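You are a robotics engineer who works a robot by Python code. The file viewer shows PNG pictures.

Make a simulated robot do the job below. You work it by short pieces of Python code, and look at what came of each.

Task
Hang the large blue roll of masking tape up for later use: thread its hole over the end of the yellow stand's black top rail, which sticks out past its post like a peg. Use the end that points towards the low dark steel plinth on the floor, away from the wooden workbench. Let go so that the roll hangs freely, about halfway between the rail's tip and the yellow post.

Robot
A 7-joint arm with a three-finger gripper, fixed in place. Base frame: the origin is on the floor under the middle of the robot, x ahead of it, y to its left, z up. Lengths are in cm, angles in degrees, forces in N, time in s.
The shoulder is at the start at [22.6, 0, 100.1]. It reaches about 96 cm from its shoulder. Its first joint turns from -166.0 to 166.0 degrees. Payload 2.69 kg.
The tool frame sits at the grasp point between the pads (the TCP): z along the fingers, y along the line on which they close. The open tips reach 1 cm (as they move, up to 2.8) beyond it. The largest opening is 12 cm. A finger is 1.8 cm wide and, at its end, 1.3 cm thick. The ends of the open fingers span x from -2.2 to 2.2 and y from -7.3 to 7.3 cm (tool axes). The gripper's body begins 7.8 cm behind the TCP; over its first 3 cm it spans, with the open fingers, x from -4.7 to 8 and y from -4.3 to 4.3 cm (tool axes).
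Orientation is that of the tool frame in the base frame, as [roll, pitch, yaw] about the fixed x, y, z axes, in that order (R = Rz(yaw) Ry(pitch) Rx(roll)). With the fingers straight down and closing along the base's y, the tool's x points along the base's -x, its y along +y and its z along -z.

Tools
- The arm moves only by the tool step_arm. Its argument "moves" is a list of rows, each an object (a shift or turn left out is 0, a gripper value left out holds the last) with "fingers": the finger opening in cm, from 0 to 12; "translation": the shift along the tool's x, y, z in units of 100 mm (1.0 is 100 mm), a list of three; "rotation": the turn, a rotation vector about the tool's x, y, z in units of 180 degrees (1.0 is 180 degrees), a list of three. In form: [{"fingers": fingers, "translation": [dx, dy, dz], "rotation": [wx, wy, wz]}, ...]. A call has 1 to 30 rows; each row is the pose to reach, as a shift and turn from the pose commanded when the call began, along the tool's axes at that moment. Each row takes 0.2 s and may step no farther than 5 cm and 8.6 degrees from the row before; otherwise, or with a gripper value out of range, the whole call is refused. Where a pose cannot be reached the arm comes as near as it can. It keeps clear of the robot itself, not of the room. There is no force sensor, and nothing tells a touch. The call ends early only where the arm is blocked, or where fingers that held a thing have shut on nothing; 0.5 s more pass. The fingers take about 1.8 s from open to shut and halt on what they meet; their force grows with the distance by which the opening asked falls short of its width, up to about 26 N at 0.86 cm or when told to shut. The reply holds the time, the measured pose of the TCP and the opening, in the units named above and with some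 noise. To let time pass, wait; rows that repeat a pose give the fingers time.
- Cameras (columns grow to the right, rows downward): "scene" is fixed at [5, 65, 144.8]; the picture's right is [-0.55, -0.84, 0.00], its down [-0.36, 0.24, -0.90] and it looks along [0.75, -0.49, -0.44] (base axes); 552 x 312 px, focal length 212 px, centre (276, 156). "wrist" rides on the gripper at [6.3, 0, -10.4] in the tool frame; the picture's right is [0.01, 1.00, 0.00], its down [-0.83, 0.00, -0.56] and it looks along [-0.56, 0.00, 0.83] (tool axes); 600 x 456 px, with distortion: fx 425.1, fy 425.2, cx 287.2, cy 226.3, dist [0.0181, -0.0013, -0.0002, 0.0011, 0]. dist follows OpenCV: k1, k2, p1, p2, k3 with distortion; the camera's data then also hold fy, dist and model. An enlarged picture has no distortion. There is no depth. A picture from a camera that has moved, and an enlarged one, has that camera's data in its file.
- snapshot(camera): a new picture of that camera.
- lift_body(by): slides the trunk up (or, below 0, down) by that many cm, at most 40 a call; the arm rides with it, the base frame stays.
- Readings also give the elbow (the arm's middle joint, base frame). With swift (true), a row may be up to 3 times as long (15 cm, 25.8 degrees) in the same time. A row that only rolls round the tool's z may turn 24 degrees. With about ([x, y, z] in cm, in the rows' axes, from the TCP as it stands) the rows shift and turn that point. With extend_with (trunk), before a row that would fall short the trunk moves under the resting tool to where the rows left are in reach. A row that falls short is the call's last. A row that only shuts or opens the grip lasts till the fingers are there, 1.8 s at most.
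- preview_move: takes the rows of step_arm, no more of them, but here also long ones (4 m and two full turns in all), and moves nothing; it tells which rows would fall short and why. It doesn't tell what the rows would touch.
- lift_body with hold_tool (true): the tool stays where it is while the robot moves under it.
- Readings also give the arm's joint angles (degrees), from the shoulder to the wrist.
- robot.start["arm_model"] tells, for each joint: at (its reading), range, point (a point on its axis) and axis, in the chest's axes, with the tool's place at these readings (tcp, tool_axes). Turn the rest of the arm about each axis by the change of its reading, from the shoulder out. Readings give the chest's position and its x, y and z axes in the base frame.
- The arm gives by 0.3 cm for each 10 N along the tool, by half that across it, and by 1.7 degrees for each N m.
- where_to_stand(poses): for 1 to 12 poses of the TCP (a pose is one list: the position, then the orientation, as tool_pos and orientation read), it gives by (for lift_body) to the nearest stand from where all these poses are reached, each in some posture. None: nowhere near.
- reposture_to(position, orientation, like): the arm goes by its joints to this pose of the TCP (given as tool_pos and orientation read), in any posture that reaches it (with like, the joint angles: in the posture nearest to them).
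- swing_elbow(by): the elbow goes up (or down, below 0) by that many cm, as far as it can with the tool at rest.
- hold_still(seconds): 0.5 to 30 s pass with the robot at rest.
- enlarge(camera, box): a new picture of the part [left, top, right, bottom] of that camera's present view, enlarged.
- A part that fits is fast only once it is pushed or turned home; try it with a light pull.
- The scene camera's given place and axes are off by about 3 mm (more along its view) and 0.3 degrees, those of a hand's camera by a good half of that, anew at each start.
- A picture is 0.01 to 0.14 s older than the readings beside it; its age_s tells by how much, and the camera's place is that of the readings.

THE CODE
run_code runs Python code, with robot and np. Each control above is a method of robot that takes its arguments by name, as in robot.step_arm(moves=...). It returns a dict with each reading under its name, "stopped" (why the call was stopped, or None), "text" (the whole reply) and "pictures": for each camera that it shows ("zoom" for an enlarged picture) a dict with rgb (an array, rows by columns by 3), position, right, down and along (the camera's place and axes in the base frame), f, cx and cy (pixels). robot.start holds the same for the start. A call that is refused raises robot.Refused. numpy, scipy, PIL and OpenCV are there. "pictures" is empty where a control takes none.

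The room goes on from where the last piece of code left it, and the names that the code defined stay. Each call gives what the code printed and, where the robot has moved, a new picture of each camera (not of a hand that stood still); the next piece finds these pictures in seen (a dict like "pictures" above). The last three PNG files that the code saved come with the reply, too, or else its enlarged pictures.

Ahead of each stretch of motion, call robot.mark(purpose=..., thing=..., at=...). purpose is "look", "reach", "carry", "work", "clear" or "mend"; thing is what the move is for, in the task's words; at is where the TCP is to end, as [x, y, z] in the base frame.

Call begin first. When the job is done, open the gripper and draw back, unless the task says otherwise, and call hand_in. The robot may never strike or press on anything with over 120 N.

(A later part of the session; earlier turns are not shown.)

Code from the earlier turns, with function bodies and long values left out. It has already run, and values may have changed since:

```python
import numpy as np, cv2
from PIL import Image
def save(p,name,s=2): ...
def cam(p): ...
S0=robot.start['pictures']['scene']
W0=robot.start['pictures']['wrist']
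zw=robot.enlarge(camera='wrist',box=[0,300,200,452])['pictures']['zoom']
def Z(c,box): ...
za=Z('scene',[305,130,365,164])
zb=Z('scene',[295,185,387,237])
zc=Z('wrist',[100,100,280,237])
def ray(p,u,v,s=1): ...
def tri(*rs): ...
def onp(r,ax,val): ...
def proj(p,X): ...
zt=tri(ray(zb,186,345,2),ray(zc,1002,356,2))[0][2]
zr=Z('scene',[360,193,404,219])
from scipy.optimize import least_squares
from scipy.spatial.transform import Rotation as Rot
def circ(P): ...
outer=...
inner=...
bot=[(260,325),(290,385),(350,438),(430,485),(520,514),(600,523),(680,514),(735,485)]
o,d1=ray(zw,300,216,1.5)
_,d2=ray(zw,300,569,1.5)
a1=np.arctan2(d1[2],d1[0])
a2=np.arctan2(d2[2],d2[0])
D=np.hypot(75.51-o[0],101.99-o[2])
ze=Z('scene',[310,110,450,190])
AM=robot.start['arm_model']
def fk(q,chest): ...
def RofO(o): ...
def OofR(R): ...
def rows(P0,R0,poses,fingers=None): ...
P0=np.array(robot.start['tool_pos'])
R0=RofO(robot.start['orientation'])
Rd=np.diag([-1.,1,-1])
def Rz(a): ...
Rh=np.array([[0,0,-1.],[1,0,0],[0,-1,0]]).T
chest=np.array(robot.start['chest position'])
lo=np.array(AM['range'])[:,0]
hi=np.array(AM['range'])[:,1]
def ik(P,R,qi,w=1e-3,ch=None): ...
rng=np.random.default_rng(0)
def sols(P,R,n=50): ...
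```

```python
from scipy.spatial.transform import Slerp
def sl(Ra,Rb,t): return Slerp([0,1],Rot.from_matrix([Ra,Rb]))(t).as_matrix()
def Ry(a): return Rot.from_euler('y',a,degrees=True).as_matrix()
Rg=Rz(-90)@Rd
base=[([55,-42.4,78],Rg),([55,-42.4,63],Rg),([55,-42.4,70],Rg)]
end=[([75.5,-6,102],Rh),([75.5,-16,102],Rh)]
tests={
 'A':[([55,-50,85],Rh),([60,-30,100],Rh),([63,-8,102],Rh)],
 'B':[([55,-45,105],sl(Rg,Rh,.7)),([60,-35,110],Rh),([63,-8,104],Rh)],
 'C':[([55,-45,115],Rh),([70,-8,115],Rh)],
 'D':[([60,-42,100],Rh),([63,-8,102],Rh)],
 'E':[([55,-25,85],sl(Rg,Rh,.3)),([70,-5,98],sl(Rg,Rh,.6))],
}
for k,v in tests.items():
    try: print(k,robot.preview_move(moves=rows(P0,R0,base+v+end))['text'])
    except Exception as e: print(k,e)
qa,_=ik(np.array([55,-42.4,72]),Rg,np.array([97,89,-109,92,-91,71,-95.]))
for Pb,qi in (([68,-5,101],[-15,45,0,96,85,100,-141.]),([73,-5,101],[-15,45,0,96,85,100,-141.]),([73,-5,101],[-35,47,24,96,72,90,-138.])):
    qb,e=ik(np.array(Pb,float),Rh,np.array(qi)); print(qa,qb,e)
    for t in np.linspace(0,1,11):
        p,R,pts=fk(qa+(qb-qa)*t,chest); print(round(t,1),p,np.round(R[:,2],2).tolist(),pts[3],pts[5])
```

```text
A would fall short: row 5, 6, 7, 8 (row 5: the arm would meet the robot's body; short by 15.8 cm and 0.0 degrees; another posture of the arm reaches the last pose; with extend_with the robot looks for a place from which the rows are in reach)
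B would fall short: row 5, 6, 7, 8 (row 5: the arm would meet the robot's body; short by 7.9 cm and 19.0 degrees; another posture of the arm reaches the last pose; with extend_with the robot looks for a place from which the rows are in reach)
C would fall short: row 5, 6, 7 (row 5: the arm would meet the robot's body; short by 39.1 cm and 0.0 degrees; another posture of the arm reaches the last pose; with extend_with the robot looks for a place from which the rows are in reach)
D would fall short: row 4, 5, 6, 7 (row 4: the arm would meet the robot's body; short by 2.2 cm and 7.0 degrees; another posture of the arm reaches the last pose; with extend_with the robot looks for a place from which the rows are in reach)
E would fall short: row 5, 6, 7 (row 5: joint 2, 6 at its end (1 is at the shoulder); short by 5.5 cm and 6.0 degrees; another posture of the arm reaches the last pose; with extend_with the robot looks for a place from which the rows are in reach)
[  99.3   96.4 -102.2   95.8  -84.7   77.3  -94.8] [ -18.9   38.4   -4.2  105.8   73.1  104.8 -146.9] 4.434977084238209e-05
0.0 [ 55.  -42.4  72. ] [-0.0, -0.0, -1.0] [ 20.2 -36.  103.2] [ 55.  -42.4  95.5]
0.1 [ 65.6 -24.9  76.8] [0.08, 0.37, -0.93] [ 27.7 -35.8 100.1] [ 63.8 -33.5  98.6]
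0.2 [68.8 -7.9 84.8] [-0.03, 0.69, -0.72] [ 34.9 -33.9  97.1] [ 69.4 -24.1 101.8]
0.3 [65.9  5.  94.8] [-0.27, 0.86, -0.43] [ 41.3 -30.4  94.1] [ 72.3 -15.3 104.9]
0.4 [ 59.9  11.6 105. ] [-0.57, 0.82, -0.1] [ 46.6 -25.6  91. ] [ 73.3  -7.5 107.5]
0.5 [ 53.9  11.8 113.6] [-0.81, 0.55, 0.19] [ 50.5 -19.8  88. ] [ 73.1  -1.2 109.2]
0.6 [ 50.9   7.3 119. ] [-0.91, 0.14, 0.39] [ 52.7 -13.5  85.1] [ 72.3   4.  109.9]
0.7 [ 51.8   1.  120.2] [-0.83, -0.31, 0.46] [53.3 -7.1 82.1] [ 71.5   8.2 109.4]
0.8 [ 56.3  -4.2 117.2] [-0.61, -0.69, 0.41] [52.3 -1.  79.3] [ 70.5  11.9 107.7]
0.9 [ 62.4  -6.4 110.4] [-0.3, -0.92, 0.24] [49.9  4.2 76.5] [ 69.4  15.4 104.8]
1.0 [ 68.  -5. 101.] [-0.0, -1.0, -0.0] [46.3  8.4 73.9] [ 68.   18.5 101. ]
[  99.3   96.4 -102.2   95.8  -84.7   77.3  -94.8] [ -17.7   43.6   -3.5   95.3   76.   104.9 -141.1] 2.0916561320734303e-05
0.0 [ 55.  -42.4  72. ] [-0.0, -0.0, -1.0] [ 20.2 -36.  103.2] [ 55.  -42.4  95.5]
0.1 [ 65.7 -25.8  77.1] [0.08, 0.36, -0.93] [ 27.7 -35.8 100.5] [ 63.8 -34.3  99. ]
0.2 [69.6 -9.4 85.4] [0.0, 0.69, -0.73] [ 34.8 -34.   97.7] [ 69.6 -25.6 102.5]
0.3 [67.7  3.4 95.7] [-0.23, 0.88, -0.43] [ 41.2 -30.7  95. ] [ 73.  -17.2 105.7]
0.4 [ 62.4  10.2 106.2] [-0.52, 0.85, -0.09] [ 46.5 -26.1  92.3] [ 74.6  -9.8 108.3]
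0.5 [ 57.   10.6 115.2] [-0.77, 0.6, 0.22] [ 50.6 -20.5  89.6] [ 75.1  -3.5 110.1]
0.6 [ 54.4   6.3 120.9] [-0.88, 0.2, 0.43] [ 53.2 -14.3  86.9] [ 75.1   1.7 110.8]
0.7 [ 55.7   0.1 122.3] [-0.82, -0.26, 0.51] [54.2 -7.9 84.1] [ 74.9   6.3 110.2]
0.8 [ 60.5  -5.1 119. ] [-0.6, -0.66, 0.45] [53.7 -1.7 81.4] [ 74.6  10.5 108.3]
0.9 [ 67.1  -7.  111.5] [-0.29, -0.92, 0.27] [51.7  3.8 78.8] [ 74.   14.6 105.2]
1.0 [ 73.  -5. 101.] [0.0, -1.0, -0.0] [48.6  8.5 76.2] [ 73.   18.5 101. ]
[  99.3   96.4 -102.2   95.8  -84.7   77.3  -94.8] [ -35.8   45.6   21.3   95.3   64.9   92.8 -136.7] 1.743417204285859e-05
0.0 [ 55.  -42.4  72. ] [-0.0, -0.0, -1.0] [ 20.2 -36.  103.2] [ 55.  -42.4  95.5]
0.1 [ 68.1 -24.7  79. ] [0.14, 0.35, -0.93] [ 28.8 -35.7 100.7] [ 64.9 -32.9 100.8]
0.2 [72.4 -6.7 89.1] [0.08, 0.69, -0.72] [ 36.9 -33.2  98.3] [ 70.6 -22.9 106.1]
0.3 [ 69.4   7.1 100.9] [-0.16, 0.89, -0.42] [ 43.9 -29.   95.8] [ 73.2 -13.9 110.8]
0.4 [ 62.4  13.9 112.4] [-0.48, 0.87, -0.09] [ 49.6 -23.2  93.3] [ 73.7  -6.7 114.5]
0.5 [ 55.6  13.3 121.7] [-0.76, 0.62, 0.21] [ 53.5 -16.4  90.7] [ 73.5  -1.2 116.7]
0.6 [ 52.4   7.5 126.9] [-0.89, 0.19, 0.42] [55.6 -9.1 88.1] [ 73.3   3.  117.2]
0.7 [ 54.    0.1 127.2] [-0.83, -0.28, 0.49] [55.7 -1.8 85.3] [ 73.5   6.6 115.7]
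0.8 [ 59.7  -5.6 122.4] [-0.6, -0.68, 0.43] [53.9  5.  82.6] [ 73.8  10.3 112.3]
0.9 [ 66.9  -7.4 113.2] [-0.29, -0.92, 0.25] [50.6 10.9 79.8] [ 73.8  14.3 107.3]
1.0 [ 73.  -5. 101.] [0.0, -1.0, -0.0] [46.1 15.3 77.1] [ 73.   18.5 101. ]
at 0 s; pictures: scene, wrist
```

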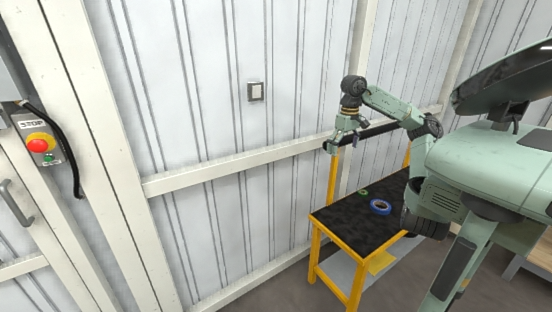

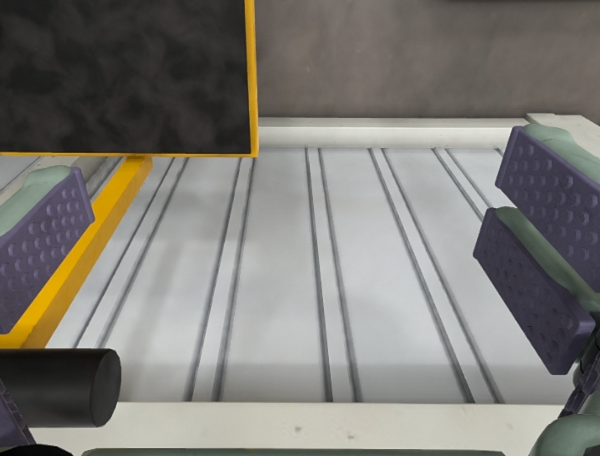

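```python
from scipy.optimize import minimize
def Rx(a): return Rot.from_euler('x',a,degrees=True).as_matrix()
def best(P,d,ch):
    # max margin over joints 1-6, same branch
    def eq(v):
        p,R,_=fk(np.r_[v[:6],0],ch); z=R[:,2]
        u=np.cross(d,[0,0,1]);u/=np.linalg.norm(u);w=np.cross(d,u)
        return np.r_[p-P,30*z@u,30*z@w]
    v0=np.r_[20,115,-125,95,-130,100,0.]
    s=minimize(lambda v:-v[6],v0,method='SLSQP',constraints=[{'type':'eq','fun':eq},{'type':'ineq','fun':lambda v:np.r_[v[:6]-lo[:6]-v[6],hi[:6]-v[:6]-v[6]]}])
    return s.x
for dz in (0,3.4):
  for al in (0,15,25,35):
    for be in (-20,-10,0,10,20):
        d=np.array([np.sin(np.radians(al))*np.cos(np.radians(be)),-np.cos(np.radians(al))*np.cos(np.radians(be)),np.sin(np.radians(be))])
        print(dz,al,be,best(np.array([75.5,-9,102]),d,chest+[0,0,dz]),best(np.array([75.5,-15.5,101]),d,chest+[0,0,dz])[6].round(1))
```

```text
0 0 -20 [  26.   129.2 -117.9   91.2  -96.2  120.2   -5.2] -2.9
0 0 -10 [  19.7  130.4 -128.1   91.9  -98.3  121.4   -6.4] -4.4
0 0 0 [  12.5  131.  -139.7   92.5  -99.5  122.    -7. ] -5.3
0 0 10 [   4.1  130.9 -153.1   92.7  -99.6  121.9   -6.9] -5.6
0 0 20 [   1.6  127.8 -158.4   92.7 -104.6  126.4  -11.4] -9.0
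0 15 -20 [  36.4  126.7 -105.   104.2 -108.4  117.7   -2.7] 0.2
0 15 -10 [  31.3  128.6 -113.8  105.6 -112.1  119.6   -4.6] -2.0
0 15 0 [  25.   130.3 -124.4  106.3 -114.8  121.3   -6.3] -4.0
0 15 10 [  17.2  131.5 -136.9  106.3 -116.2  122.5   -7.5] -5.6
0 15 20 [   7.6  131.8 -151.8  105.7 -115.7  122.8   -7.8] -6.4
0 25 -20 [  43.2  124.1  -97.7  112.1 -116.2  115.1   -0.1] 3.3
0 25 -10 [  38.8  126.4 -106.1  113.9 -121.3  117.4   -2.4] 0.9
0 25 0 [  33.1  128.7 -116.2  114.8 -125.2  119.7   -4.7] -1.8
0 25 10 [  25.7  130.7 -128.4  114.7 -127.6  121.7   -6.7] -4.3
0 25 20 [  16.   132.1 -143.4  113.6 -127.6  123.1   -8.1] -6.3
0 35 -20 [  49.9  120.5  -91.3  119.3 -123.9  111.5    3.5] 7.7
0 35 -10 [  46.4  123.1  -99.2  121.6 -130.7  114.1    0.9] 5.1
0 35 0 [  41.5  126.  -109.   122.6 -136.3  117.    -2. ] 2.0
0 35 10 [  34.5  128.9 -121.   122.4 -139.9  119.9   -4.9] -1.6
0 35 20 [  24.8  131.5 -136.1  120.9 -140.6  122.5   -7.5] -5.0
3.4 0 -20 [  24.6  127.3 -121.    92.4  -95.5  118.3   -3.3] -1.1
3.4 0 -10 [  17.6  128.4 -131.8   92.6  -96.8  119.4   -4.4] -2.5
3.4 0 0 [   9.6  128.8 -144.2   92.5  -97.2  119.8   -4.8] -3.3
3.4 0 10 [   3.5  127.1 -153.9   92.2  -99.   121.9   -6.9] -4.5
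3.4 0 20 [   1.3  123.7 -158.8   91.5 -103.8  126.8  -11.8] -9.7
3.4 15 -20 [  34.7  125.1 -109.   105.4 -108.3  116.1   -1.1] 1.6
3.4 15 -10 [  28.8  127.1 -118.5  106.3 -111.3  118.1   -3.1] -0.6
3.4 15 0 [  21.6  128.6 -129.8  106.4 -113.   119.6   -4.6] -2.6
3.4 15 10 [  12.7  129.5 -143.3  105.8 -113.2  120.5   -5.5] -3.9
3.4 15 20 [   5.4  127.9 -154.8  104.5 -114.1  122.8   -7.8] -6.0
3.4 25 -20 [  41.4  122.8 -102.3  113.4 -116.7  113.8    1.2] 4.4
3.4 25 -10 [  36.2  125.3 -111.3  114.6 -121.   116.3   -1.3] 1.8
3.4 25 0 [  29.4  127.5 -122.3  114.9 -123.9  118.5   -3.5] -0.9
3.4 25 10 [  20.7  129.3 -135.6  114.1 -124.7  120.3   -5.3] -3.2
3.4 25 20 [   9.5  130.  -151.7  112.5 -122.9  121.    -6. ] -4.5
3.4 35 -20 [  48.3  119.6  -96.3  120.7 -125.2  110.6    4.4] 8.5
3.4 35 -10 [  43.8  122.4 -104.9  122.3 -131.1  113.4    1.6] 5.5
3.4 35 0 [  37.6  125.4 -115.7  122.7 -135.5  116.4   -1.4] 2.1
3.4 35 10 [  29.1  128.2 -129.   121.8 -137.4  119.2   -4.2] -1.4
3.4 35 20 [  17.3  130.1 -145.6  119.7 -135.7  121.1   -6.1] -4.2
at 0 s; pictures: none, as the robot has not moved
```

```python
def Rtilt(axis,cdir,th):
    # axis: roll's axis (forward), cdir: unit vector perpendicular, camera side; th tilt
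    axis=np.array(axis,float);c=np.array(cdir,float);t=np.radians(th)
    z=axis*np.cos(t)+c*np.sin(t); x=c*np.cos(t)-axis*np.sin(t)
    return np.array([x,np.cross(z,x),z]).T
def Rgrasp(az,th): return Rtilt([0,0,-1],[np.cos(np.radians(az)),np.sin(np.radians(az)),0],th)
def Rhang(ph,th): return Rtilt([0,-1,0],[np.cos(np.radians(ph)),0,-np.sin(np.radians(ph))],th)
for th in (30,35,40,45):
    for ph in (15,30,45,60):
        R=Rhang(ph,th); Rg=Rgrasp(70,30)
        poses=[([55,-42.4,75],Rg),([55,-42.4,63.5],Rg),([55,-42.4,70],Rg),([58,-20,90],sl(Rg,R,.6)),([66,-8,98],R),([75.5,-8,102],R),([75.5,-16,102],R),([75.5,-16,101],R)]
        print(th,ph,best(np.array([75.5,-8,102]),R[:,2],chest),robot.preview_move(moves=rows(P0,R0,poses))['text'][:135])
```

```text
30 15 [  38.9  126.3 -106.1  117.  -125.2  117.3   -2.3] would fall short: row 4, 5, 6, 7 (row 4: joint 4 at its end (1 is at the shoulder); short by 4.1 cm and 10.0 degrees; another posture o
30 30 [  40.3  125.3 -101.7  113.9 -119.4  116.3   -1.3] would fall short: row 5, 6 (row 5: joint 4 at its end (1 is at the shoulder); short by 15.4 cm and 43.0 degrees; another posture of the
30 45 [  39.9  125.1  -99.8  109.3 -112.7  116.1   -1.1] would fall short: row 5, 6 (row 5: joint 2, 6 at its end (1 is at the shoulder); short by 3.2 cm and 8.0 degrees; another posture of th
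30 60 [  38.   125.6 -100.4  103.4 -105.8  116.6   -1.6] would fall short: row 5, 6, 7 (row 5: joint 2, 6 at its end (1 is at the shoulder); short by 3.2 cm and 7.0 degrees; another posture of
35 15 [  43.3  124.4 -101.7  120.6 -129.5  115.4   -0.4] would fall short: row 4, 5, 6 (row 4: joint 4 at its end (1 is at the shoulder); short by 4.1 cm and 9.0 degrees; another posture of th
35 30 [  44.5  123.3  -96.8  117.  -122.1  114.3    0.7] would fall short: row 5, 6 (row 5: joint 4 at its end (1 is at the shoulder); short by 16.3 cm and 44.0 degrees; another posture of the
35 45 [  43.8  123.2  -94.6  111.7 -114.1  114.2    0.8] would fall short: row 5, 6 (row 5: joint 2, 6 at its end (1 is at the shoulder); short by 1.5 cm and 3.0 degrees; another posture of th
35 60 [  41.5  124.   -95.4  104.9 -106.1  115.     0. ] would fall short: row 5, 6 (row 5: joint 2, 6 at its end (1 is at the shoulder); short by 1.6 cm and 3.0 degrees; another posture of th
40 15 [  47.6  122.1  -97.6  124.  -133.6  113.1    1.9] would fall short: row 4, 5, 6 (row 4: joint 4 at its end (1 is at the shoulder); short by 3.8 cm and 7.0 degrees; another posture of th
40 30 [  48.5  121.   -92.2  119.9 -124.6  112.     3. ] would fall short: row 5 (row 5: joint 4 at its end (1 is at the shoulder); short by 16.3 cm and 42.0 degrees; another posture of the ar
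40 45 [  47.5  121.1  -89.9  113.8 -115.2  112.1    2.9] every row is in reach
40 60 [  44.8  122.2  -90.7  106.2 -106.   113.2    1.8] every row is in reach
45 15 [  51.8  119.4  -93.8  127.2 -137.6  110.4    4.6] would fall short: row 4, 5, 6 (row 4: joint 4 at its end (1 is at the shoulder); short by 3.6 cm and 7.0 degrees; another posture of th
45 30 [  52.3  118.3  -88.   122.6 -126.8  109.3    5.7] would fall short: row 5 (row 5: joint 4 at its end (1 is at the shoulder); short by 16.3 cm and 40.0 degrees; another posture of the ar
45 45 [  50.9  118.7  -85.5  115.8 -115.9  109.7    5.3] every row is in reach
45 60 [  47.9  120.2  -86.4  107.4 -105.8  111.2    3.8] every row is in reach
at 0 s; pictures: scene, wrist
```

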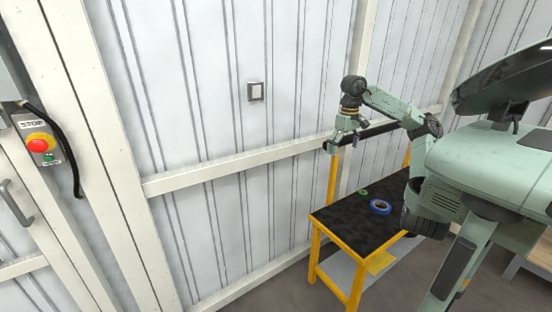

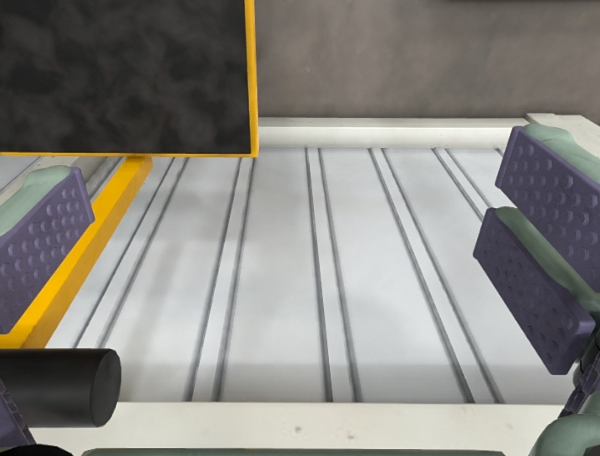

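```python
def ang(Ra,Rb): return np.degrees(Rot.from_matrix(Ra.T@Rb).magnitude())
def bez(C,t):
    C=[np.array(c,float) for c in C]
    while len(C)>1: C=[a+(b-a)*t for a,b in zip(C[:-1],C[1:])]
    return C[0]
def ease(n,a=0.25):
    t=(np.arange(n)+0.5)/n; v=np.minimum(1,np.minimum(t,1-t)/a); s=np.cumsum(v); return s/s[-1]
def path(C,Ra,Rb,n,rf=lambda s:s):
    ps=[(bez(C,s),sl(Ra,Rb,float(np.clip(rf(s),0,1)))) for s in ease(n)]
    a=[(np.array(C[0],float),Ra)]+ps
    print('max step',round(max(np.linalg.norm(p[0]-q[0]) for p,q in zip(a[:-1],a[1:])),2),round(max(ang(p[1],q[1]) for p,q in zip(a[:-1],a[1:])),2))
    return ps
TH=32
RH=Rhang(45,40)
for az in (30,50,70,90,110,130,150):
    Rg=Rgrasp(az,TH)
    poses=[([55,-41,82],Rg),([55,-42.4,63.5],Rg),([55,-42.4,70],Rg),([60,-20,88],sl(Rg,RH,.4)),([67,-8,98],sl(Rg,RH,.75)),([75.5,-8,102],RH),([75.5,-16,102],RH),([75.5,-16,101],RH)]
    q,e=ik(np.array([55,-42.4,63.5]),Rg,np.array([90,105,-115,100,-90,70,-90.]))
    print(az,round(ang(R0,Rg)),round(ang(Rg,RH)),q,robot.preview_move(moves=rows(P0,R0,poses))['text'][:135])
print(ik(np.array([75.5,-8,102]),RH,np.array([47,121,-90,114,-115,112,-30.])))
im=S0['rgb'].copy(); im=cv2.resize(im,None,fx=3,fy=3,interpolation=cv2.INTER_CUBIC)
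for x in (40,50,60,70):
    for y in (-50,-60,-70,-80):
        u,v=proj(S0,np.array([x,y,61.2]))[0]; cv2.circle(im,(int(u*3+1),int(v*3+1)),3,(255,0,0),-1)
Image.fromarray(im[400:900,850:1500]).save('a.png')
```

```text
30 151 86 [ 110.9   84.3 -108.6   90.5  -66.4   53.   -62.7] every row is in reach
50 132 84 [ 105.1   81.8 -105.1   80.   -62.4   67.4  -84.5] every row is in reach
70 113 86 [  97.6   81.  -103.6   69.6  -61.6   80.  -103.8] every row is in reach
90 94 92 [  89.7   81.1 -103.6   60.3  -63.3   90.3 -122.1] every row is in reach
110 76 100 [  82.7   81.8 -105.2   53.9  -66.8   97.4 -139.9] every row is in reach
130 59 111 [  77.5   83.2 -108.2   51.9  -71.1  100.8 -156.4] every row is in reach
150 44 123 [  74.6   85.4 -112.2   55.2  -75.6  100.8 -170.7] every row is in reach
(array([  47.4,  117.9,  -87.9,  113.8, -117.8,  114.9,  -11.8]), np.float64(4.768010508661506e-05))
at 0 s; pictures: scene, wrist, a.png
```

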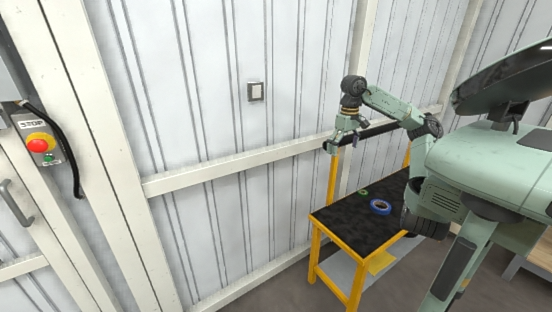

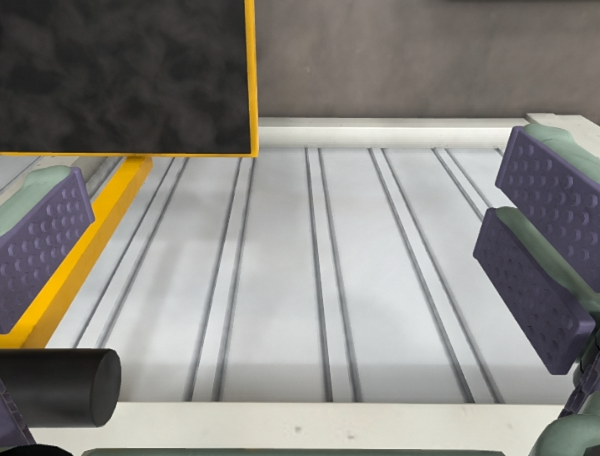

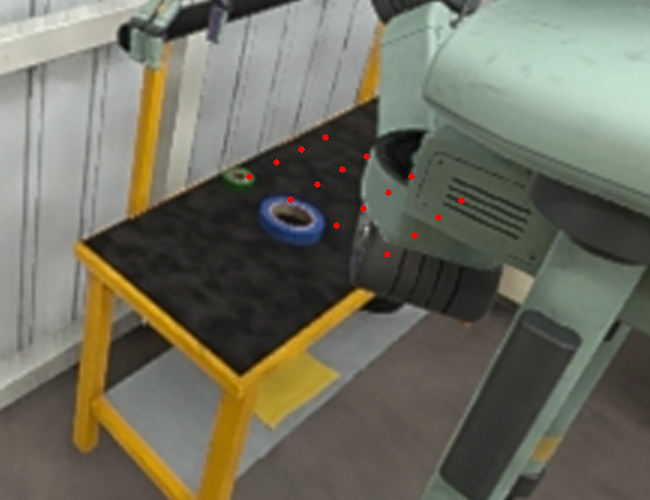

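```python
np.set_printoptions(precision=2,suppress=True,linewidth=150)
Pc,Rc=P0.copy(),R0.copy()
def go(ps,fingers=None):
    global Pc,Rc
    mv=rows(Pc,Rc,ps)
    if fingers is not None:
        fs=fingers if hasattr(fingers,'__len__') else [fingers]*len(mv)
        for m,f in zip(mv,fs): m['fingers']=float(f)
    r=robot.step_arm(moves=mv)
    Pc,Rc=np.array(ps[-1][0],float),ps[-1][1]
    print(r['text']); print('err',np.array(r['tool_pos'])-Pc,ang(RofO(r['orientation']),Rc))
    return r
RG=Rgrasp(90,TH)
ps=path([Pc,[55,-38,100],[55,-42.2,78]],Rc,RG,20)
pv=robot.preview_move(moves=rows(Pc,Rc,ps))['text']; print(pv)
if pv.startswith('every'):
    robot.mark(purpose='reach',thing='large blue roll of masking tape',at=[55,-42.4,63.6])
    r1=go(ps,12)
```

```text
max step 4.7 6.28
every row is in reach
clock: 4.4
tool_pos: [54.93, -42.11, 77.97]
orientation: [179.9, -31.8, 89.9]
finger_gap: 12.0
joint angles: [93.3, 93.8, -98.8, 68.7, -54.6, 97.0, -115.2]
elbow: [23.93, -36.26, 101.94]
joints allow a turn about the tool's z of: [220.0, -60.0]
trunk travel left (down, up): [-57.8, 3.6]
chest position: [12.61, -0.02, 99.89]
chest axes: [[1.0, 0.0, -0.0001], [0.0, 1.0, 0.0], [0.0001, 0.0, 1.0]]
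err [-0.07  0.09 -0.03] 0.26564779299425617
at 4 s; pictures: scene, wrist
```

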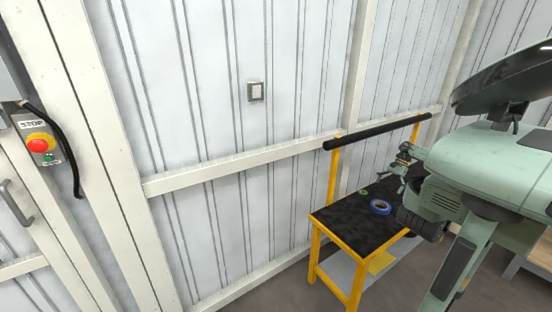

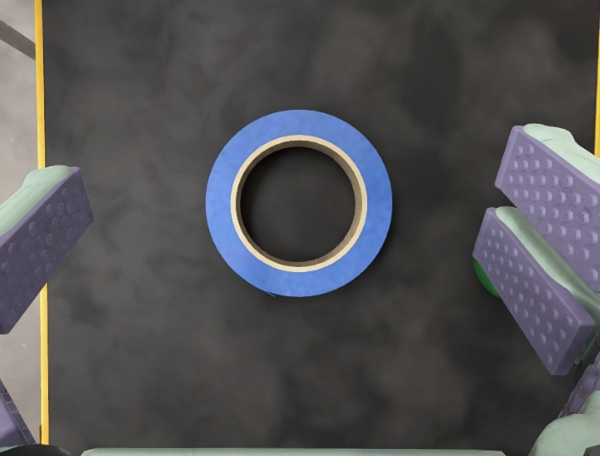

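```python
from scipy.ndimage import map_coordinates
W1=seen['wrist']; print(cam(W1))
def radial(p,c,r0,r1,fn,sign,n=120):
    F=cv2.GaussianBlur(fn(p['rgb'].astype(float)),(0,0),0.7); out=[]
    rs=np.arange(r0,r1,0.1)
    for a in np.linspace(0,2*np.pi,n,endpoint=False):
        u=c[0]+rs*np.cos(a);v=c[1]+rs*np.sin(a)
        if u.min()<0 or v.min()<0 or u.max()>F.shape[1]-1 or v.max()>F.shape[0]-1: continue
        g=np.gradient(map_coordinates(F,[v,u],order=3))*sign; i=g.argmax(); out.append((u[i],v[i]))
    return np.array(out)
def rcirc(P):
    P=np.array(P)
    for k in range(4):
        c,r,e=circ(P); P=P[abs(e)<=max(2*e.std(),0.01)]
    return c,round(r,3),round(e.std(),3),len(P)
o1=radial(W1,(299,203),85,102,lambda a:a[...,2]-a[...,0],-1)
i1=radial(W1,(299,203),59,66,lambda a:a[...,0],1)
for h in (63,63.6,64.2):
    print(h,rcirc([onp(ray(W1,*q),2,h) for q in o1]),rcirc([onp(ray(W1,*q),2,h) for q in i1]))
for h in (60.6,61.2,61.8):
    print(h,'mat edges',onp(ray(W1,595,140),2,h),onp(ray(W1,44.5,140),2,h),'from W0',onp(ray(zc,1002,356,2),2,h),onp(ray(zc,5,350,2),2,h))
za=Z('scene',[312,128,362,156]); save(za,'a.png',2); print(cam(za))
zf=Z('scene',[395,103,445,131]); save(zf,'b.png',2); print(cam(zf))
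save(W1,'c.png',2)
```

```text
{'position': array([ 54.89, -42.33,  90.14]), 'right': array([1., 0., 0.]), 'down': array([ 0.  , -1.  ,  0.04]), 'along': array([ 0.  , -0.04, -1.  ]), 'f': 425.1, 'cx': 287.2, 'cy': 226.3, 'fy': 425.2, 'dist': array([ 0.02, -0.  , -0.  ,  0.  ,  0.  ]), 'model': 'radial', 'age_s': 0.032}
63 (array([ 55.71, -41.86]), np.float64(5.959), np.float64(0.005), 108) (array([ 55.71, -41.86]), np.float64(4.03), np.float64(0.004), 109)
63.6 (array([ 55.69, -41.87]), np.float64(5.827), np.float64(0.005), 108) (array([ 55.69, -41.87]), np.float64(3.94), np.float64(0.004), 109)
64.2 (array([ 55.67, -41.88]), np.float64(5.695), np.float64(0.004), 109) (array([ 55.67, -41.88]), np.float64(3.851), np.float64(0.004), 112)
60.6 mat edges [ 76.04 -37.43  60.6 ] [ 38.35 -37.54  60.6 ] from W0 [75.62 -4.17 60.6 ] [ 75.57 -27.65  60.6 ]
61.2 mat edges [ 75.61 -37.53  61.2 ] [ 38.68 -37.64  61.2 ] from W0 [75.35 -4.11 61.2 ] [ 75.3  -27.37  61.2 ]
61.8 mat edges [ 75.18 -37.63  61.8 ] [ 39.02 -37.74  61.8 ] from W0 [75.08 -4.06 61.8 ] [ 75.03 -27.09  61.8 ]
{'position': array([  5. ,  65. , 144.8]), 'right': array([-0.55, -0.84,  0.  ]), 'down': array([-0.36,  0.24, -0.9 ]), 'along': array([ 0.75, -0.49, -0.44]), 'f': 2344.4, 'cx': -397.4, 'cy': 310.6, 'age_s': 0.022}
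{'position': array([  5. ,  65. , 144.8]), 'right': array([-0.55, -0.84,  0.  ]), 'down': array([-0.36,  0.24, -0.9 ]), 'along': array([ 0.75, -0.49, -0.44]), 'f': 2344.4, 'cx': -1313.8, 'cy': 586.6, 'age_s': 0.022}
at 4 s; pictures: a.png, b.png, c.png
```

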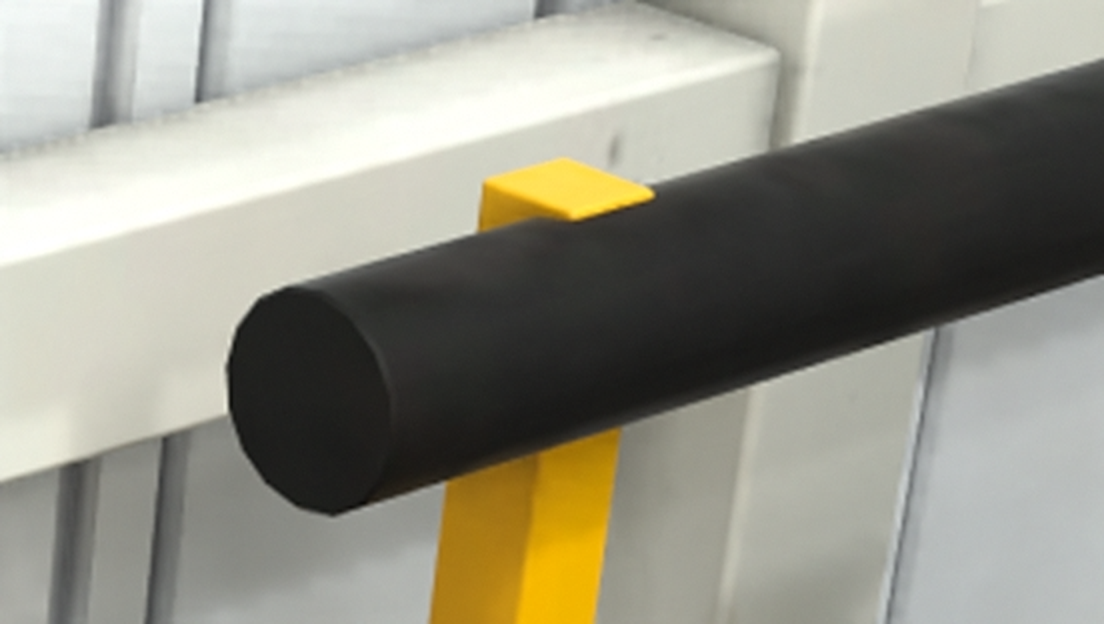

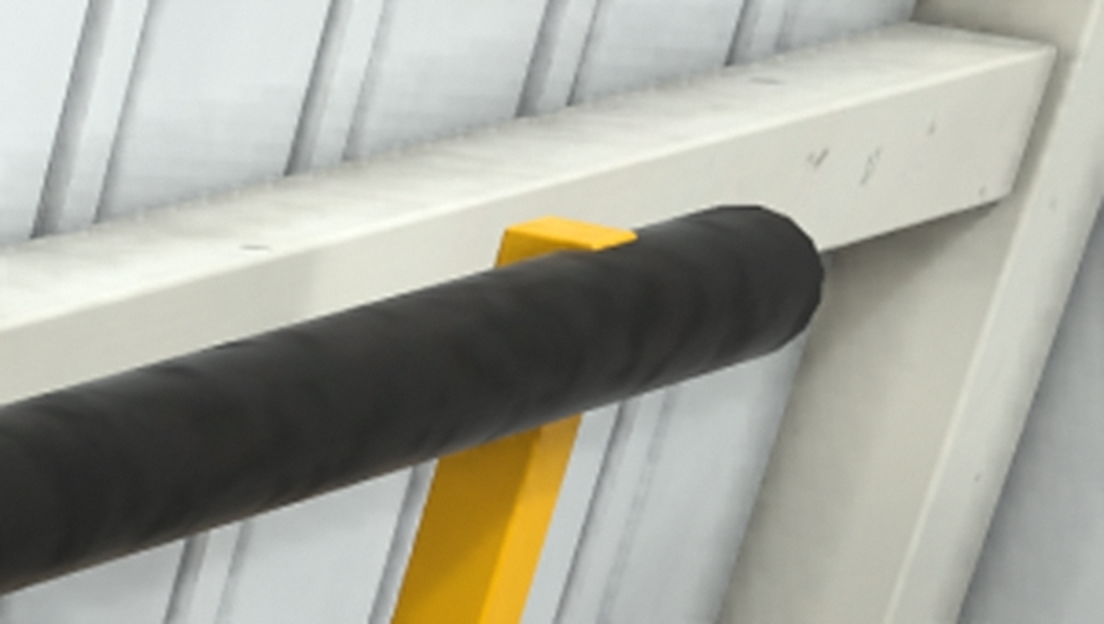

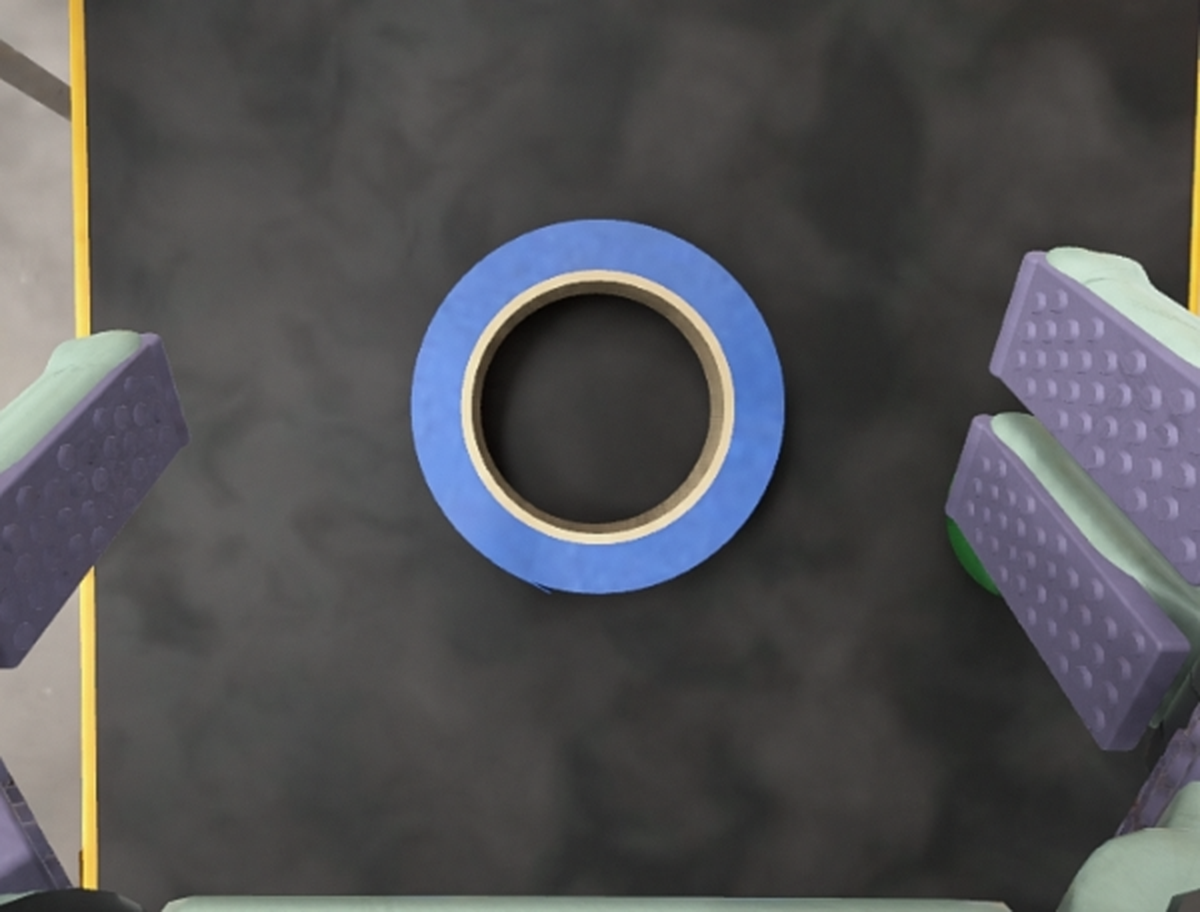

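```python
Pm=np.array(r1['tool_pos']);Rm=RofO(r1['orientation'])
def tool_ray(p,r,u,v,s=1):
    o,d=ray(p,u,v,s);Pm=np.array(r['tool_pos']);Rm=RofO(r['orientation']); return Rm.T@(o-Pm),Rm.T@d
for q in [(159,336),(189,440)]: print(onp(tool_ray(W1,r1,*q,2),1,-6))
for q in [(1026,253),(990,370),(975,417),(946,510)]: print(onp(tool_ray(W1,r1,*q,2),1,6))
ps=path([Pc,[55.66,-41.7,73],[55.66,-41.7,68.3]],Rc,RG,6)
r2=go(ps,12)
```

```text
[ 0.73 -6.    0.69]
[-1.04 -6.    0.67]
[2.12 6.   0.51]
[0.37 6.   0.48]
[-0.42  6.    0.48]
[-2.17  6.    0.47]
max step 2.14 0.0
clock: 6.1
tool_pos: [55.53, -41.68, 68.22]
orientation: [-180.0, -31.9, 90.0]
finger_gap: 12.0
joint angles: [90.7, 86.4, -104.0, 65.1, -58.9, 90.7, -119.0]
elbow: [25.68, -36.01, 96.7]
joints allow a turn about the tool's z of: [310.0, -50.0]
trunk travel left (down, up): [-57.8, 3.6]
chest position: [12.6, -0.02, 99.91]
chest axes: [[1.0, 0.0, 0.0001], [0.0, 1.0, 0.0], [-0.0001, 0.0, 1.0]]
err [-0.13  0.02 -0.08] 0.10000000000000289
at 6 s; pictures: scene, wrist
```

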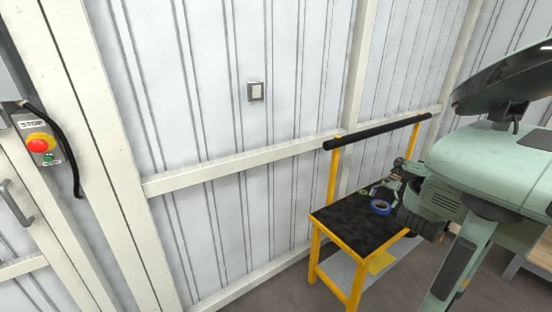

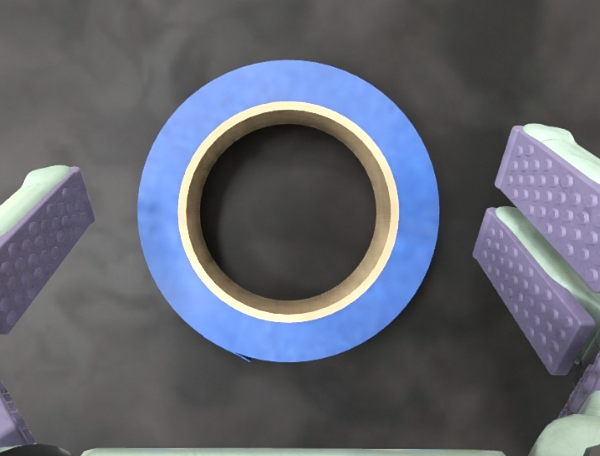

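```python
W2=seen['wrist']; print(cam(W2)); print(cam(r2['pictures']['wrist'])['position'],cam(r1['pictures']['wrist'])['position'])
o2=radial(W2,(288,211),140,160,lambda a:a[...,2]-a[...,0],-1)
i2=radial(W2,(288,211),96,107,lambda a:a[...,0],1)
b2=radial(W2,(288,212),83,94,lambda a:a[...,0]-a[...,2],1)
for h in (64.0,64.3,64.6,64.9):
    print(h,rcirc([onp(ray(W1,*q),2,h) for q in o1]),rcirc([onp(ray(W2,*q),2,h) for q in o2]),rcirc([onp(ray(W2,*q),2,h) for q in i2]))
for h in (61.6,61.9,62.2,62.5): print(h,rcirc([onp(ray(W2,*q),2,h) for q in b2]))
zs=Z('scene',[350,170,420,220]); save(zs,'a.png',2)
zl=Z('wrist',[0,140,130,240]); save(zl,'b.png',1.5)
zq=Z('wrist',[420,115,600,275]); save(zq,'c.png',1.5)
```

```text
{'position': array([ 55.64, -41.81,  80.37]), 'right': array([1.  , 0.01, 0.  ]), 'down': array([ 0.01, -1.  ,  0.03]), 'along': array([ 0.  , -0.03, -1.  ]), 'f': 425.1, 'cx': 287.2, 'cy': 226.3, 'fy': 425.2, 'dist': array([ 0.02, -0.  , -0.  ,  0.  ,  0.  ]), 'model': 'radial', 'age_s': 0.051}
Traceback (most recent call last):
  File "code15", line 2, in <module>
    W2=seen['wrist']; print(cam(W2)); print(cam(r2['pictures']['wrist'])['position'],cam(r1['pictures']['wrist'])['position'])
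                                                ~~~~~~~~~~~~~~^^^^^^^^^
KeyError: 'wrist'
at 6 s; pictures: none, as the robot has not moved
```

```python
o2=radial(W2,(288,211),140,160,lambda a:a[...,2]-a[...,0],-1)
i2=radial(W2,(288,211),96,107,lambda a:a[...,0],1)
b2=radial(W2,(288,212),83,94,lambda a:a[...,0]-a[...,2],1)
for h in (64.0,64.3,64.6,64.9):
    print(h,rcirc([onp(ray(W1,*q),2,h) for q in o1]),rcirc([onp(ray(W2,*q),2,h) for q in o2]),rcirc([onp(ray(W2,*q),2,h) for q in i2]))
for h in (61.6,61.9,62.2,62.5): print(h,rcirc([onp(ray(W2,*q),2,h) for q in b2]))
for i in range(4):
    s=robot.snapshot(camera='wrist'); print(s.keys(),s['pictures']['wrist']['position'])
zs=Z('scene',[350,170,420,220]); save(zs,'a.png',2)
zl=Z('wrist',[0,140,130,240]); save(zl,'b.png',1.5)
zq=Z('wrist',[420,115,600,275]); save(zq,'c.png',1.5)
```

```text
64.0 (array([ 55.68, -41.88]), np.float64(5.739), np.float64(0.004), 108) (array([ 55.7 , -41.82]), np.float64(5.801), np.float64(0.003), 113) (array([ 55.7 , -41.82]), np.float64(3.928), np.float64(0.004), 116)
64.3 (array([ 55.67, -41.89]), np.float64(5.673), np.float64(0.004), 109) (array([ 55.69, -41.82]), np.float64(5.695), np.float64(0.003), 114) (array([ 55.7 , -41.82]), np.float64(3.856), np.float64(0.004), 117)
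64.6 (array([ 55.66, -41.89]), np.float64(5.607), np.float64(0.004), 109) (array([ 55.69, -41.82]), np.float64(5.589), np.float64(0.003), 114) (array([ 55.7 , -41.82]), np.float64(3.784), np.float64(0.004), 118)
64.9 (array([ 55.65, -41.9 ]), np.float64(5.541), np.float64(0.004), 109) (array([ 55.69, -41.82]), np.float64(5.482), np.float64(0.003), 114) (array([ 55.69, -41.82]), np.float64(3.712), np.float64(0.004), 118)
61.6 (array([ 55.69, -41.82]), np.float64(3.888), np.float64(0.004), 107)
61.9 (array([ 55.69, -41.82]), np.float64(3.826), np.float64(0.004), 108)
62.2 (array([ 55.69, -41.82]), np.float64(3.764), np.float64(0.004), 108)
62.5 (array([ 55.69, -41.82]), np.float64(3.702), np.float64(0.004), 108)
dict_keys(['stopped', 'text', 'taken', 'pictures']) [ 55.64 -41.81  80.37]
dict_keys(['stopped', 'text', 'taken', 'pictures']) [ 55.64 -41.81  80.37]
dict_keys(['stopped', 'text', 'taken', 'pictures']) [ 55.64 -41.81  80.37]
dict_keys(['stopped', 'text', 'taken', 'pictures']) [ 55.64 -41.81  80.37]
at 6 s; pictures: a.png, b.png, c.png
```

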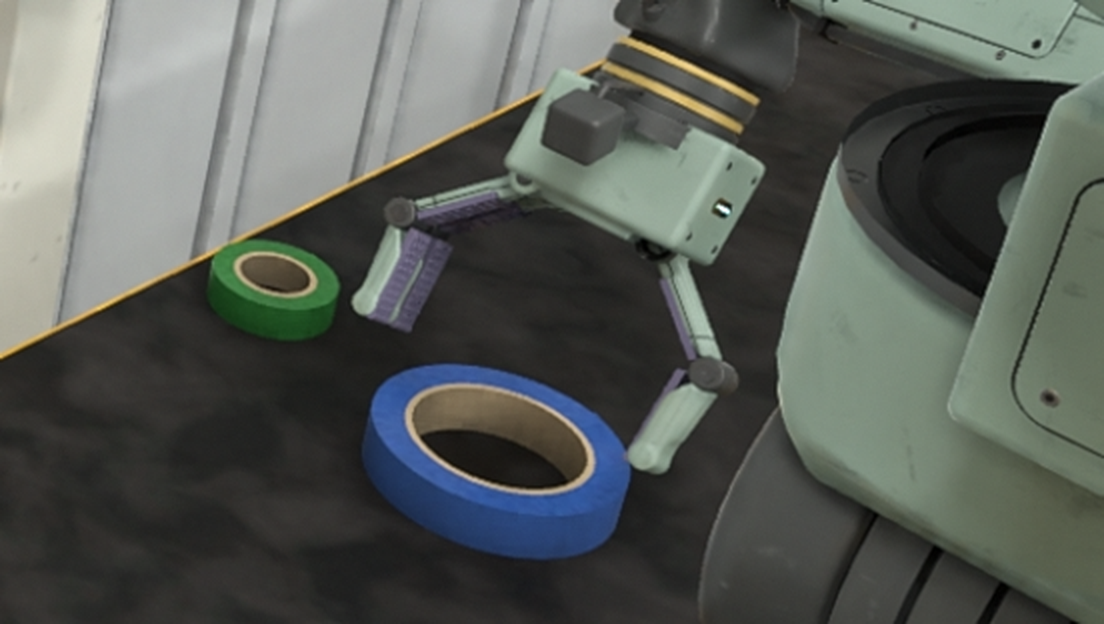

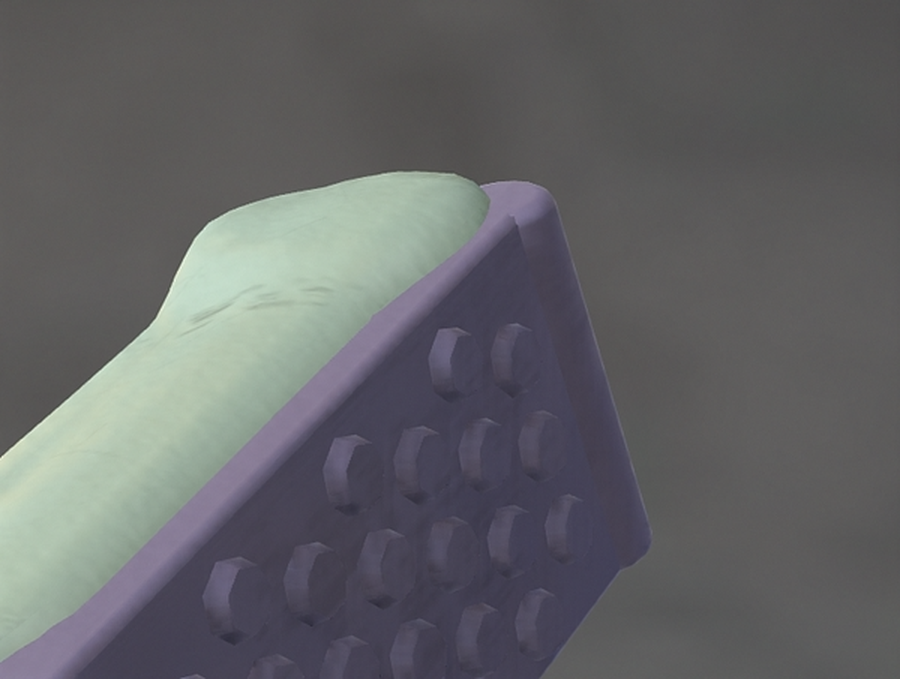

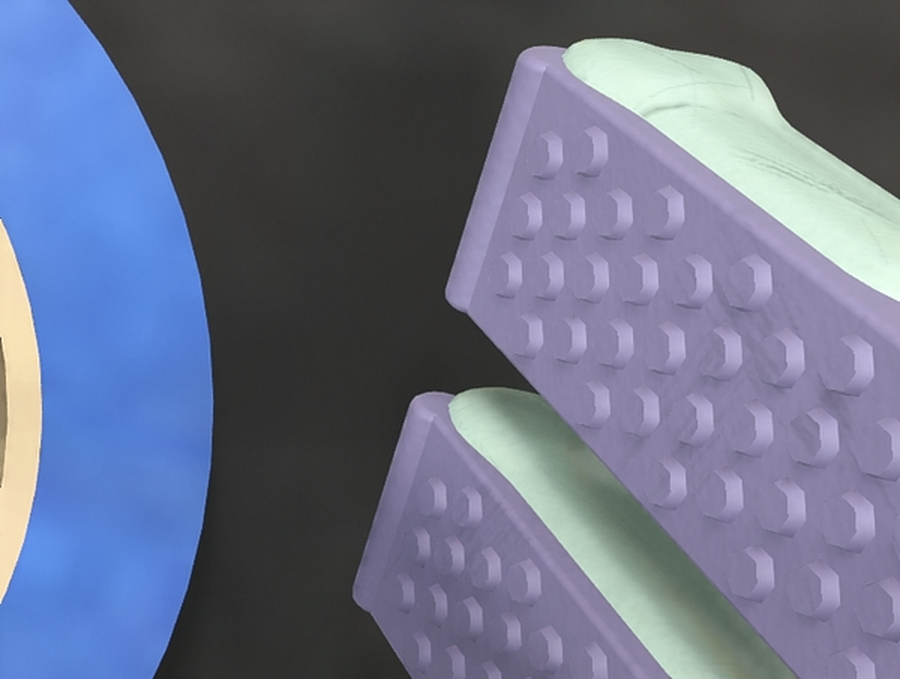

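```python
PG=np.array([55.64,-41.54,64.55])
robot.mark(purpose='reach',thing='large blue roll of masking tape',at=PG.tolist())
ps=path([Pc,PG],Rc,RG,5)
r3=go(ps+[(PG,RG)],[12]*5+[10.0])
```

```text
max step 0.99 0.0
clock: 8.1
tool_pos: [55.48, -41.6, 64.63]
orientation: [180.0, -31.9, 90.1]
finger_gap: 10.85
joint angles: [89.5, 83.2, -105.5, 62.5, -60.6, 88.9, -120.9]
elbow: [26.26, -35.53, 94.8]
joints allow a turn about the tool's z of: [310.0, -50.0]
trunk travel left (down, up): [-57.8, 3.6]
chest position: [12.61, -0.02, 99.91]
chest axes: [[1.0, 0.0, 0.0], [0.0, 1.0, 0.0], [0.0, 0.0, 1.0]]
err [-0.16 -0.06  0.08] 0.14142134726242364
at 8 s; pictures: scene, wrist
```

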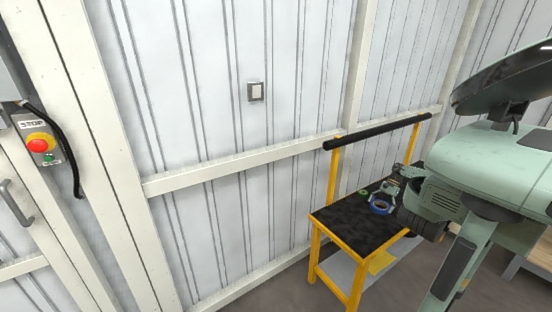

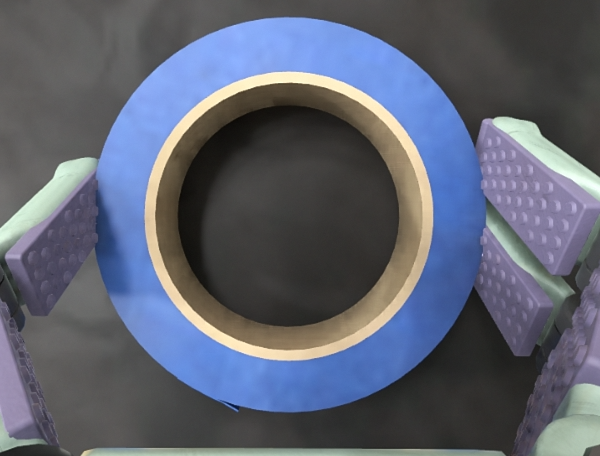

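```python
W3=seen['wrist']
RO,RI,WD=5.635,3.815,2.5
def fitroll(p,sets,c0,n0):
    # sets: (pixels, radius, depth from the near face)
    rs=[(np.array([ray(p,*q)[1] for q in px]),r,dp) for px,r,dp in sets]; o=p['position']
    a=np.cross(n0,p['right']);a/=np.linalg.norm(a);b=np.cross(n0,a)
    def N(v): n=n0+v[3]*a+v[4]*b; return n/np.linalg.norm(n)
    def f(v):
        n=N(v);out=[]
        for D,r,dp in rs:
            c=v[:3]+n*(dp-WD/2); X=o+D*(((c-o)@n)/(D@n))[:,None]; out.append(np.linalg.norm(X-c,axis=1)-r)
        return np.concatenate(out)
    s=least_squares(f,np.r_[c0,0,0],loss='cauchy',f_scale=0.01)
    return s.x[:3],N(s.x),np.median(abs(s.fun))
def inhand(p,r,c=(290,215)):
    Pm=np.array(r['tool_pos']);Rm=RofO(r['orientation'])
    o=radial(p,c,186,206,lambda a:a[...,2]-a[...,0],-1); i=radial(p,c,126,140,lambda a:a[...,0],1); b=radial(p,c,104,117,lambda a:a[...,0]-a[...,2],1)
    n0=Rm@RG.T@np.array([0,0,-1.])
    C,n,e=fitroll(p,[(o,RO,0),(i,RI,0),(b,RI,WD)],Pm+1.3*n0,n0)
    print('roll',C,n,e,'in tool',Rm.T@(C-Pm),Rm.T@n,'in cmd tool',Rc.T@(C-Pc))
    return Rc.T@(C-Pc),Rc.T@n
cT,nT=inhand(W3,r3)
# recalibrate the scene camera (rotation only) on roll top centre + mat corner
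corner=onp(ray(zc,1002,356,2),2,61.96); print('corner',corner)
cs=circ([onp(ray(zr,u,v,2),2,64.47) for u,v in outer])[0]; print('scene roll',cs, 'scene corner',onp(ray(zb,186,345,2),2,61.96))
oS=S0['position']
U=lambda v:v/np.linalg.norm(v)
A=[U(np.r_[cs,64.47]-oS),ray(zb,186,345,2)[1]];B=[U(np.array([55.69,-41.82,64.47])-oS),U(corner-oS)]
tipS=ray(za,309,401,2);tipW=ray(zw,477,392,1.5)
def f(v):
    R=Rot.from_rotvec(v[:3]).as_matrix();o=oS+v[3:6];T=tipW[0]+v[6]*tipW[1]
    return np.r_[np.cross(R@A[0],np.array([55.69,-41.82,64.47])-o)/.15,np.cross(R@A[1],corner-o)/.3,np.cross(R@tipS[1],T-o)/.2,v[:3]/0.005,v[3:6]/.3]
s=least_squares(f,np.r_[np.zeros(6),36]); print(np.degrees(s.x[:3]),s.x[3:6],s.fun)
TIP=tipW[0]+s.x[6]*tipW[1]; print('tip',TIP,tri(tipS,tipW))
RS=Rot.from_rotvec(s.x[:3]).as_matrix();dS=s.x[3:6]
def fix(p):
    q=dict(p);q['position']=p['position']+dS
    for k in ('right','down','along'): q[k]=RS@p[k]
    return q
print('post corner',[onp(ray(fix(za),538,452,2),0,x) for x in (75.3,75.6,76)])
print('far end',onp(ray(fix(zf),757,280,2),2,TIP[2]))
zs=Z('scene',[355,180,410,220]); save(zs,'a.png',2)
```

```text
roll [ 55.71 -41.8   63.21] [-0.  0. -1.] 0.003986958956130993 in tool [-0.92  0.23  1.1 ] [-0.53 -0.    0.85] in cmd tool [-0.93  0.07  1.  ]
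corner [75.01 -4.04 61.96]
scene roll [ 54.45 -41.23] scene corner [73.58 -3.81 61.96]
[-0.08 -0.29  0.2 ] [0.14 0.08 0.15] [ 0.01  0.1  -0.12  0.1  -0.3   0.34 -0.19 -0.29  0.2  -0.28 -1.    0.72  0.46  0.25  0.49]
tip [ 76.1  -12.13 102.11] (array([ 75.4 , -11.99, 102.02]), [0.4887284172970475, 0.48872841729704275])
post corner [array([ 75.3 , -19.52,  99.26]), array([ 75.6 , -19.88,  99.06]), array([ 76.  , -20.36,  98.8 ])]
far end [  75.7  -122.59  102.11]
at 8 s; pictures: a.png
```

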